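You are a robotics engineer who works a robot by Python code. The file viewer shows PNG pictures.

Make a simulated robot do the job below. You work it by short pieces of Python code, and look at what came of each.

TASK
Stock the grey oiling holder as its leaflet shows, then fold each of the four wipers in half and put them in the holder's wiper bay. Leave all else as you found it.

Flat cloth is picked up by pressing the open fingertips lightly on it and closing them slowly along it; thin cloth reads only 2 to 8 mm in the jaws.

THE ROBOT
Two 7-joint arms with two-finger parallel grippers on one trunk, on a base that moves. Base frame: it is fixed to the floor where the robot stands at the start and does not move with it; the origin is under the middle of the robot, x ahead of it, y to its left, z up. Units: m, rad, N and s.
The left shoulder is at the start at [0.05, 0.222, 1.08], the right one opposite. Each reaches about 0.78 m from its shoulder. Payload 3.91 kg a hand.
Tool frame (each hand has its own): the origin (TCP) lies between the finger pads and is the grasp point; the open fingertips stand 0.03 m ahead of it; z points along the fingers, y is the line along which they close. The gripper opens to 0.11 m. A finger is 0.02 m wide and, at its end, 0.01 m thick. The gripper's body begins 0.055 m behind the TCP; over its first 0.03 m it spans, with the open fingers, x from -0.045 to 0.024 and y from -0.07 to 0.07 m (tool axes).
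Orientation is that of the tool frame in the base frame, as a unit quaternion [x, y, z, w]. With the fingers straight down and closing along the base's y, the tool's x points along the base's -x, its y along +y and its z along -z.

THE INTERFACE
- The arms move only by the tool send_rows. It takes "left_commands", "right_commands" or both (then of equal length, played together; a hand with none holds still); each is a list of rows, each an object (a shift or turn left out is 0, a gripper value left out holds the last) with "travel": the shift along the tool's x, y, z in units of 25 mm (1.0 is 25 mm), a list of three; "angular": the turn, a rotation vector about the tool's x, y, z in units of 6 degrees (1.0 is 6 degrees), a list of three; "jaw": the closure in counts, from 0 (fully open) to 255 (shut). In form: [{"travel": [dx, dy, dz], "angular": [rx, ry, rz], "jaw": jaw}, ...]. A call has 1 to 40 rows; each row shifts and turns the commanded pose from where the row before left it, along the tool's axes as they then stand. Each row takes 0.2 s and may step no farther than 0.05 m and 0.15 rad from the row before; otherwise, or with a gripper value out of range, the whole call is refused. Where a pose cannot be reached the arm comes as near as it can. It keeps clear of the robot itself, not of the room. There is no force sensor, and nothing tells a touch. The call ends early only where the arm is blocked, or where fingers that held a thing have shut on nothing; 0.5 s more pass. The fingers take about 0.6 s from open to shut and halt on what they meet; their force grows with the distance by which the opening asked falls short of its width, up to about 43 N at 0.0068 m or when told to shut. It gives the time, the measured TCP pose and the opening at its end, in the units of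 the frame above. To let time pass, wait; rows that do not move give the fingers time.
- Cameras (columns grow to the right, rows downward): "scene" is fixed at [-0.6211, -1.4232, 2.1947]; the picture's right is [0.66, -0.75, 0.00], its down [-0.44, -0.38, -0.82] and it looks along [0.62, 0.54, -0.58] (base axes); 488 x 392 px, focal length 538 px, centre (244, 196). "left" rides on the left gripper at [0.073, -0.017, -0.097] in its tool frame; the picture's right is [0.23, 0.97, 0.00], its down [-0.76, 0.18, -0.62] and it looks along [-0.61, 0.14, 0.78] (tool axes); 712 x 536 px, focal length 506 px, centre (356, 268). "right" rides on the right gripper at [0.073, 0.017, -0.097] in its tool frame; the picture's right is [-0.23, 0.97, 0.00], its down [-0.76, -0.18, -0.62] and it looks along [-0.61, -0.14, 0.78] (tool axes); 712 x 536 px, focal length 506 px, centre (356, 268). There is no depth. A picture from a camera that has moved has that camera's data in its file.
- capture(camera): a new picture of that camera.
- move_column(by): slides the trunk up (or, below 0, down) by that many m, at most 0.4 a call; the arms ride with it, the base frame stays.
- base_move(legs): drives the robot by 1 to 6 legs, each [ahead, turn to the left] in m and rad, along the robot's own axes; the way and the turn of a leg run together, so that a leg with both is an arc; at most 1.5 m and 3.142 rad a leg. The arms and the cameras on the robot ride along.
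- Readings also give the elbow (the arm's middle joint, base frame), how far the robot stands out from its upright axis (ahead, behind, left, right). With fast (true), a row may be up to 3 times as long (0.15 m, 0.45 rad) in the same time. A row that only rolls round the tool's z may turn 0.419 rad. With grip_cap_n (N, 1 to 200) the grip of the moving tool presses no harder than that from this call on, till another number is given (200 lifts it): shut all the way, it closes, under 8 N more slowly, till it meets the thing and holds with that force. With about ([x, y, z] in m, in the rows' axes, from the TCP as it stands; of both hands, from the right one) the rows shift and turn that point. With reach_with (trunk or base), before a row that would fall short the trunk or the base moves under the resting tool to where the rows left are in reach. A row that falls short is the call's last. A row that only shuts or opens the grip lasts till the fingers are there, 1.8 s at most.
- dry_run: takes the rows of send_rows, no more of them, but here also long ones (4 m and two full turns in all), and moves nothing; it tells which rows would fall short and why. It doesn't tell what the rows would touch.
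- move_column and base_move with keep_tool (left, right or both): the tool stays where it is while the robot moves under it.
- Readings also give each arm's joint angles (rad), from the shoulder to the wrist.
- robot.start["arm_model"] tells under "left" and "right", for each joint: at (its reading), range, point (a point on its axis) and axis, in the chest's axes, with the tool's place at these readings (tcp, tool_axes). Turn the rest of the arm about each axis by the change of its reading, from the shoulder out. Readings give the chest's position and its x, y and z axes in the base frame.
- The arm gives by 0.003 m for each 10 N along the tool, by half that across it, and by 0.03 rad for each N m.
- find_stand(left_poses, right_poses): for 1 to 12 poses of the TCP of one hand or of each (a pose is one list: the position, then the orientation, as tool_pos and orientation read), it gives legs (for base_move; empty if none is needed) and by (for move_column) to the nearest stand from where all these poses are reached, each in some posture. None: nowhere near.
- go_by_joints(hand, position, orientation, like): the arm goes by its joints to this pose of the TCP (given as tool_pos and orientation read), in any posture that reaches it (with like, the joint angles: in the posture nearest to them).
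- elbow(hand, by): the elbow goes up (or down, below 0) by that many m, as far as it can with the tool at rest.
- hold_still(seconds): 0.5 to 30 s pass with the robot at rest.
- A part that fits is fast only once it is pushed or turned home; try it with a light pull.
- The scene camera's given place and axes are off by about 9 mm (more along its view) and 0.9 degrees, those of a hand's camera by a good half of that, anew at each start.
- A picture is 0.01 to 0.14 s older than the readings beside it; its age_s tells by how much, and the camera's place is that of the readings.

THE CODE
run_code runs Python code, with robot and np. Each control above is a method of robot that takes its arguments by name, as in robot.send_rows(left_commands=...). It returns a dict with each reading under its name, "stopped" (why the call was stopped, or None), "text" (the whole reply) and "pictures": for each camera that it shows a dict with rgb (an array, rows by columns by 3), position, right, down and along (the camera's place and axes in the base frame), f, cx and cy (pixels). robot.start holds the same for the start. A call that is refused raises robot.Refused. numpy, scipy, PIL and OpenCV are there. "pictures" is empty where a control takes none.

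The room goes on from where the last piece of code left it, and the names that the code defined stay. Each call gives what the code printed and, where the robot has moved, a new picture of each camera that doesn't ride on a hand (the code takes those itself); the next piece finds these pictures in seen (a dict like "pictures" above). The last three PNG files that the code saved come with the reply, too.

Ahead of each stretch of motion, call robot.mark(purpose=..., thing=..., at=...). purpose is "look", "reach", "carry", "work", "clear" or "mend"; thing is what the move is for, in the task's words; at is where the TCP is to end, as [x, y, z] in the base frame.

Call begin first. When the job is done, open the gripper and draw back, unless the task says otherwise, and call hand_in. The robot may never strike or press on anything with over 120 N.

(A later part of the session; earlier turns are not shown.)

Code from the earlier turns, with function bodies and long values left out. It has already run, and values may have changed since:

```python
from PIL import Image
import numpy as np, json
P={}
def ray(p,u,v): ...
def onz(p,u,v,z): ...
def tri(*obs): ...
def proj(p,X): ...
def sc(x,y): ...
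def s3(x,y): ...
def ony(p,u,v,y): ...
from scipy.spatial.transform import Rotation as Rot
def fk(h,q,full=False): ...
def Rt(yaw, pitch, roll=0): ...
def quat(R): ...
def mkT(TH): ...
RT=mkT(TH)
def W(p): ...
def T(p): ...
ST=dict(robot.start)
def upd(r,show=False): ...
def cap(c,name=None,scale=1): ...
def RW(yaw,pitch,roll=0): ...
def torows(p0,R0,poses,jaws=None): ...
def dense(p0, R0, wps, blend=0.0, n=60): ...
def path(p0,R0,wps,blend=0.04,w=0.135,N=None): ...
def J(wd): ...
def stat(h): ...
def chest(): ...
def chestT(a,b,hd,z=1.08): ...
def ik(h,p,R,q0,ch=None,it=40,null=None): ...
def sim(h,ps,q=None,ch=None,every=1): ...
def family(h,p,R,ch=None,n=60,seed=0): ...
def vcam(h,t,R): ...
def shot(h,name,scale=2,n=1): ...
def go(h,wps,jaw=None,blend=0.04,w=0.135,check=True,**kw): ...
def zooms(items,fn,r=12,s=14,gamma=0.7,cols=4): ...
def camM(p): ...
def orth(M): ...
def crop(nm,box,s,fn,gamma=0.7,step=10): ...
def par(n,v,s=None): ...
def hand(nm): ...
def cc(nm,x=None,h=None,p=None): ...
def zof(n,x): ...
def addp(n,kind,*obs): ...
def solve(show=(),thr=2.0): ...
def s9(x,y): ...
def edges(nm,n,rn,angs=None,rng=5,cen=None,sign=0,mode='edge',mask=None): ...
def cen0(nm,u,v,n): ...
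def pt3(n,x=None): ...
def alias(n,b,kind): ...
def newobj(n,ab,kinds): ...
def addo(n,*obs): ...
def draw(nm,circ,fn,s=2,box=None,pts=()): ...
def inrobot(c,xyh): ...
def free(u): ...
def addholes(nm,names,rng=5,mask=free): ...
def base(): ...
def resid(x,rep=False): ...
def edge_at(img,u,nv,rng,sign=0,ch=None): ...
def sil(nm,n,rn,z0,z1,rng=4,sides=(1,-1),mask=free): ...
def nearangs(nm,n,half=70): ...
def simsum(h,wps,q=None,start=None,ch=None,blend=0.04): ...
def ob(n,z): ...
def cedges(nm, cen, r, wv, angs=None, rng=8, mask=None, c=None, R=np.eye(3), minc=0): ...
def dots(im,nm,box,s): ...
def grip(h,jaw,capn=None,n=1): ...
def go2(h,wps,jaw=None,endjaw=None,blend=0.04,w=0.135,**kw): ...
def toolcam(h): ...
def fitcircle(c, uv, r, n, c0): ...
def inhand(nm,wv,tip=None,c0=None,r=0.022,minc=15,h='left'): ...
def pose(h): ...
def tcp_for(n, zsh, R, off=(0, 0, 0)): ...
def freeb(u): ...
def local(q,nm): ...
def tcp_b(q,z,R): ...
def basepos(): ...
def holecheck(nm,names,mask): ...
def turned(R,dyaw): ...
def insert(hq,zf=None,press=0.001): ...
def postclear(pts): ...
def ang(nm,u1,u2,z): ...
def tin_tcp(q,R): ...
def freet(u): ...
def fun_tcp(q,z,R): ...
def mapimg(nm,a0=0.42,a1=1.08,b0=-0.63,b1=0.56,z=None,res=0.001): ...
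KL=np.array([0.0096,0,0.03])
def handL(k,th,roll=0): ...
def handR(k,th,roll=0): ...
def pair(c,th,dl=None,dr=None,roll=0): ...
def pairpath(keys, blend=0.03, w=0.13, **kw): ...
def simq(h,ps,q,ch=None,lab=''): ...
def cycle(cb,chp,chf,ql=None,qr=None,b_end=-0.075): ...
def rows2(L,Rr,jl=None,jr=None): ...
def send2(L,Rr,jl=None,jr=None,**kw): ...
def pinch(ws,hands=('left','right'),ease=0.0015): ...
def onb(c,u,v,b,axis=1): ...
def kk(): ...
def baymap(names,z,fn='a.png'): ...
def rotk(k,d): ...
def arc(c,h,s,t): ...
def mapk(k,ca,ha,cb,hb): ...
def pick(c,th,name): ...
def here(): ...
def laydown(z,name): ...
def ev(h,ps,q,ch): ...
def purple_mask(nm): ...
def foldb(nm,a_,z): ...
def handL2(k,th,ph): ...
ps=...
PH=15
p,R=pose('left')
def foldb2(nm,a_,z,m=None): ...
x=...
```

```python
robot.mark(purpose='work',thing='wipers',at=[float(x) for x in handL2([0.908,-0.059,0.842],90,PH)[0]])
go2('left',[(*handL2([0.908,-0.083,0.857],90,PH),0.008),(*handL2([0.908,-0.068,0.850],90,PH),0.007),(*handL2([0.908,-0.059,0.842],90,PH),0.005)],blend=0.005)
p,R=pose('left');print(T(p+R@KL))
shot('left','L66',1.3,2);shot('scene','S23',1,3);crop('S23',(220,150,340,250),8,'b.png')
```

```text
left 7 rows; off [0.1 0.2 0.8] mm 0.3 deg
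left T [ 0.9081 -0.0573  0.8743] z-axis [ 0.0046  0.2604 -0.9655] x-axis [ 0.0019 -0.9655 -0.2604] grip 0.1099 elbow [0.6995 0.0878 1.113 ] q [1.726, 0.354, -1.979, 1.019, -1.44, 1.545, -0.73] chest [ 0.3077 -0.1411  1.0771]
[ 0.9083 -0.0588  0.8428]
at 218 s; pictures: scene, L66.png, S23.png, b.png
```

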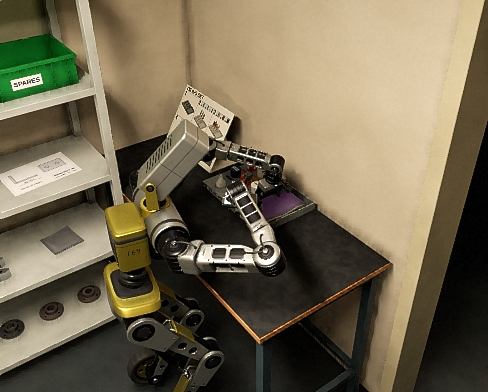

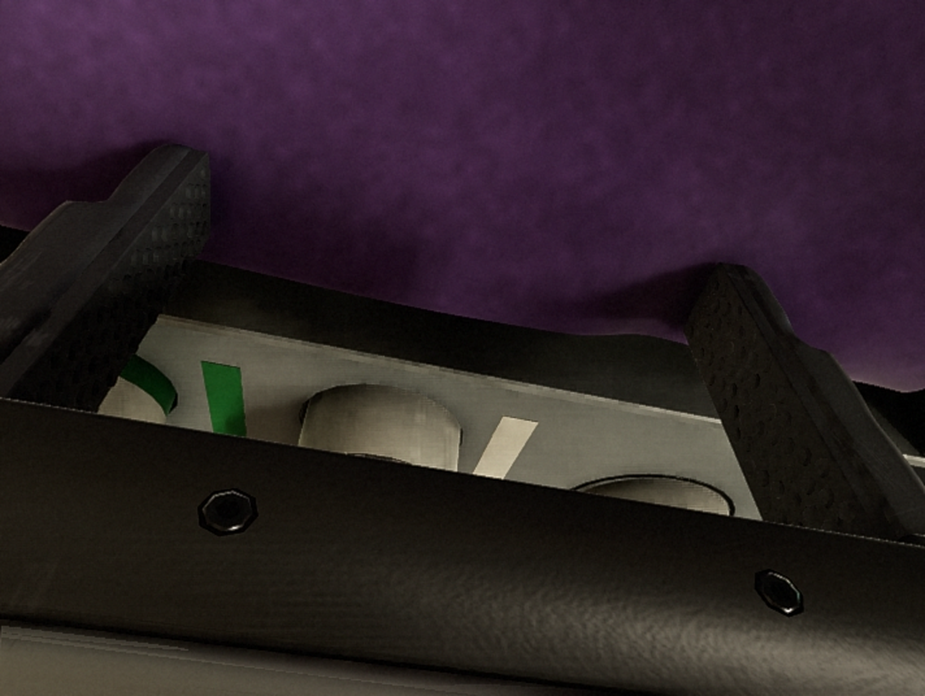

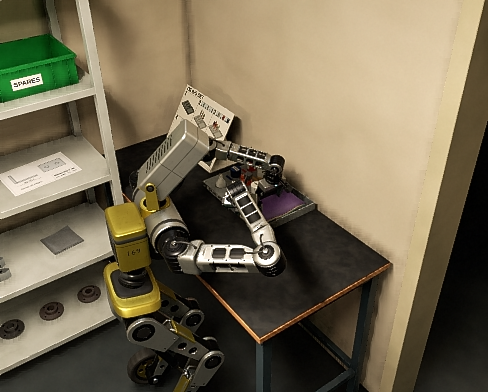

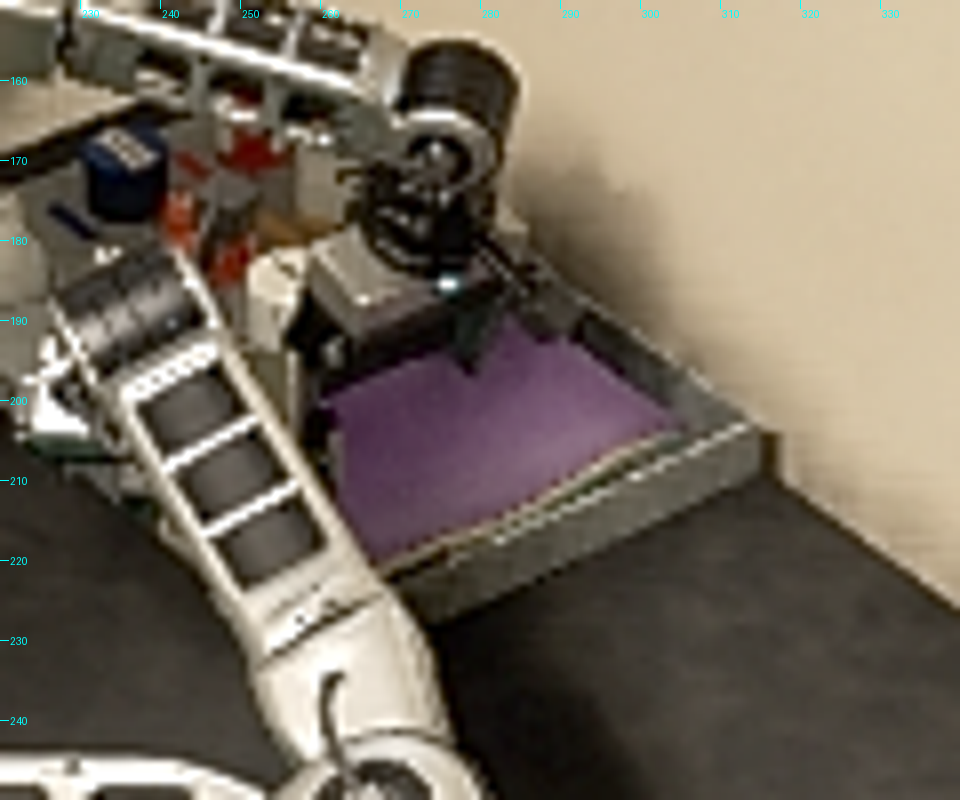

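```python
wps=[(*handL2([0.908,-0.061,0.88],90,PH),0.015),(*handL2([0.88,-0.09,0.95],80,PH),0.03),(*handL2([0.80,-0.125,1.005],55,PH),0.035)]
ps=path(*pose('left'),wps,0.03);simq('left',ps,ST['left_joint angles'],None,'out')
robot.mark(purpose='clear',thing='wipers',at=[float(x) for x in ps[-1][0]])
go2('left',wps,blend=0.03)
shot('left','L67',1.3,2);shot('scene','S24',1,4);crop('S24',(195,135,335,245),7,'b.png')
ims=[mapimg(n,a0=0.75,a1=1.07,b0=-0.21,b1=0.01,res=0.0005,z=0.845) for n in('L64','L67')]
out=Image.new('RGB',(ims[0].width*2,ims[0].height))
for i,m in enumerate(ims): out.paste(m,(i*m.width,0))
out.save('a.png');Image.open('L67.png').save('c.png')
```

```text
out left n 9 err 0.0002 [ 2.07  0.4  -1.8   1.5  -1.33  1.74 -0.93] elb [0.67  0.106 1.207] minz 1.120 post 0.315 lim 0.26 j6
left 9 rows; off [ 0.1  0.7 -0.1] mm 0.33 deg
left T [ 0.801  -0.1231  1.0364] z-axis [ 0.1521  0.2098 -0.9658] x-axis [-0.5571 -0.789  -0.2591] grip 0.1099 elbow [0.6687 0.108  1.209 ] q [2.079, 0.403, -1.813, 1.508, -1.319, 1.728, -0.935] chest [ 0.3077 -0.1409  1.077 ]
at 221 s; pictures: scene, b.png, a.png, c.png
```

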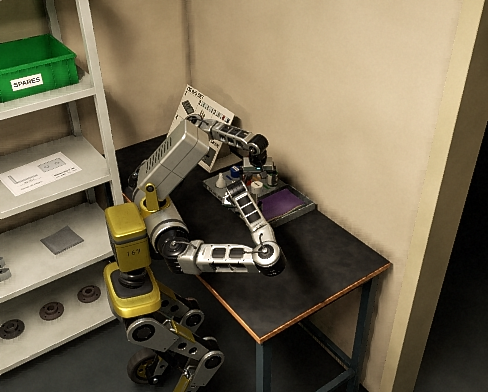

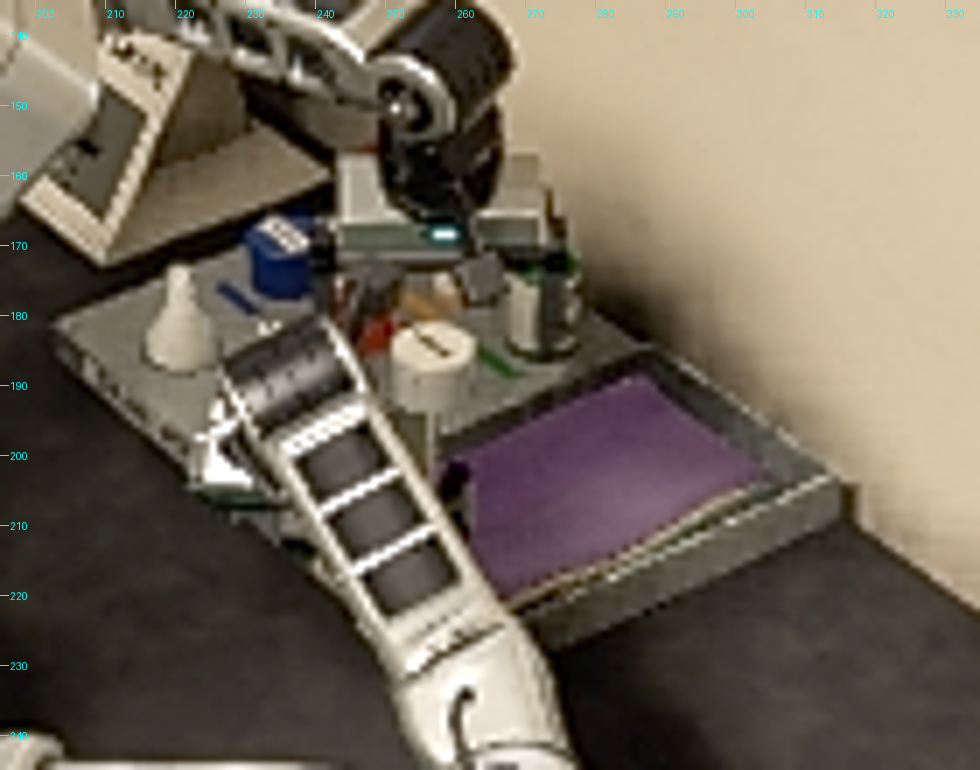

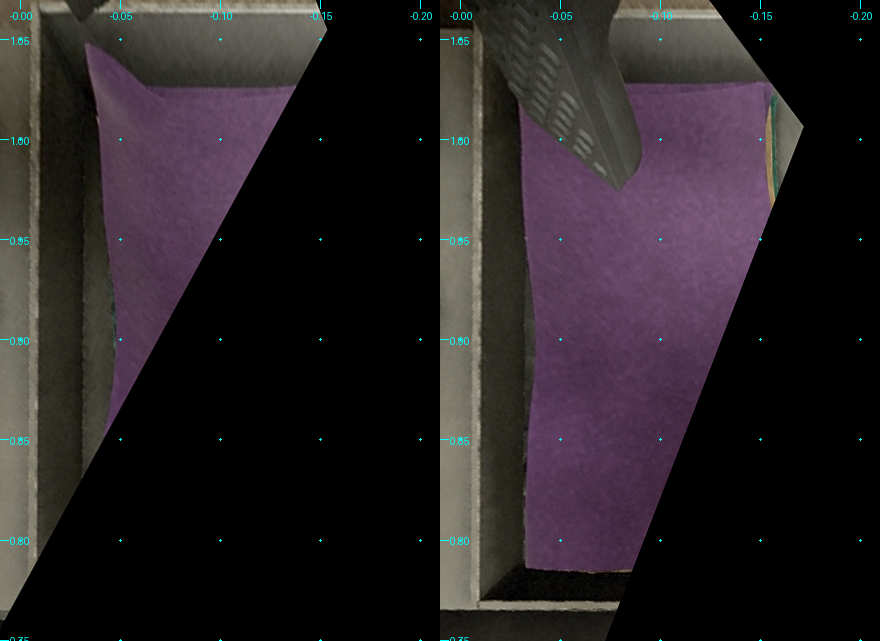

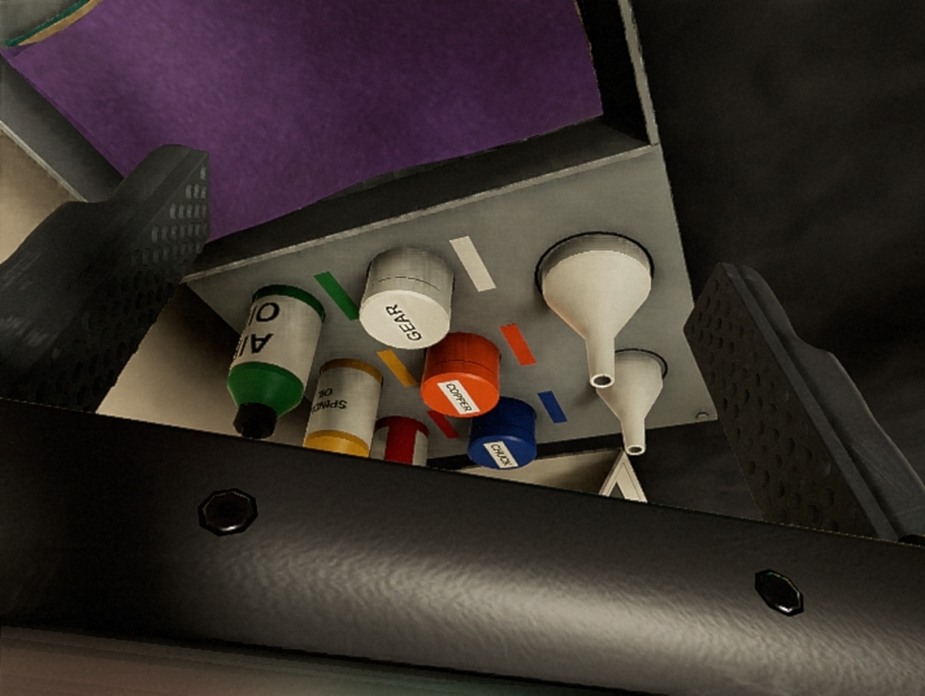

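```python
s0=robot.start['pictures']['scene']['rgb']
out=Image.new('RGB',(976*2,784))
out.paste(Image.fromarray(s0).resize((976,784),Image.LANCZOS),(0,0));out.paste(Image.fromarray(P['S24']['rgb']).resize((976,784),Image.LANCZOS),(976,0));out.save('a.png')
print(ST['left_grip_width'],ST['right_grip_width'],T(pose('left')[0]),T(pose('right')[0]))
```

```text
0.1099 0.1099 [ 0.801  -0.1231  1.0364] [ 0.6426 -0.2476  1.0448]
at 221 s; pictures: a.png
```

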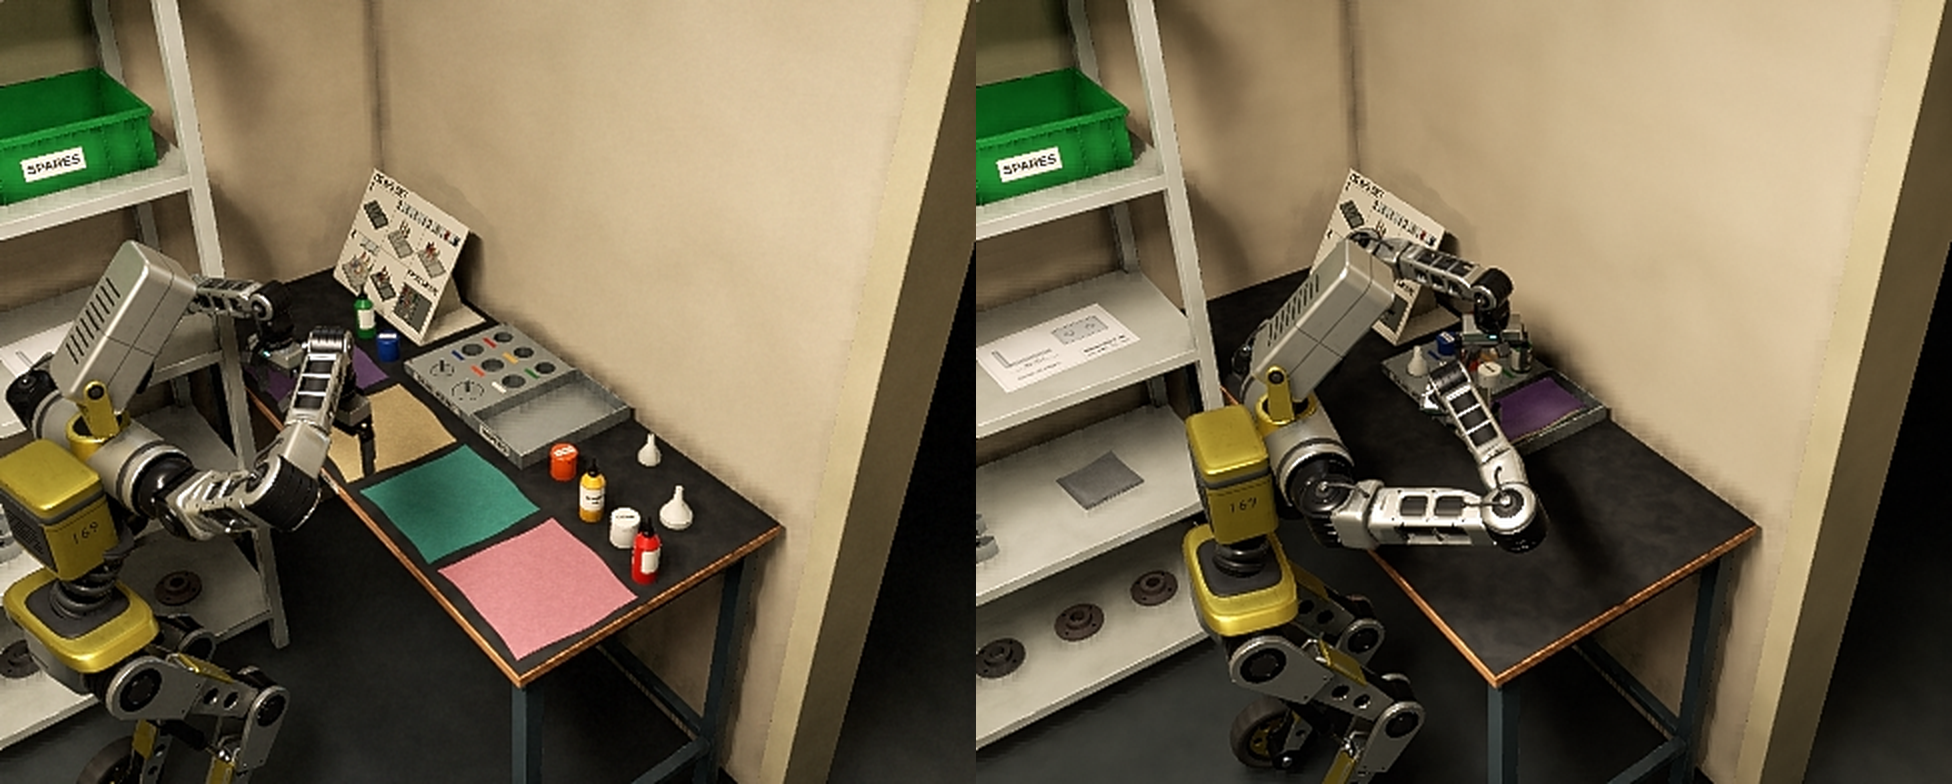

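Request:
hand_in()

```text
Handed in.
```

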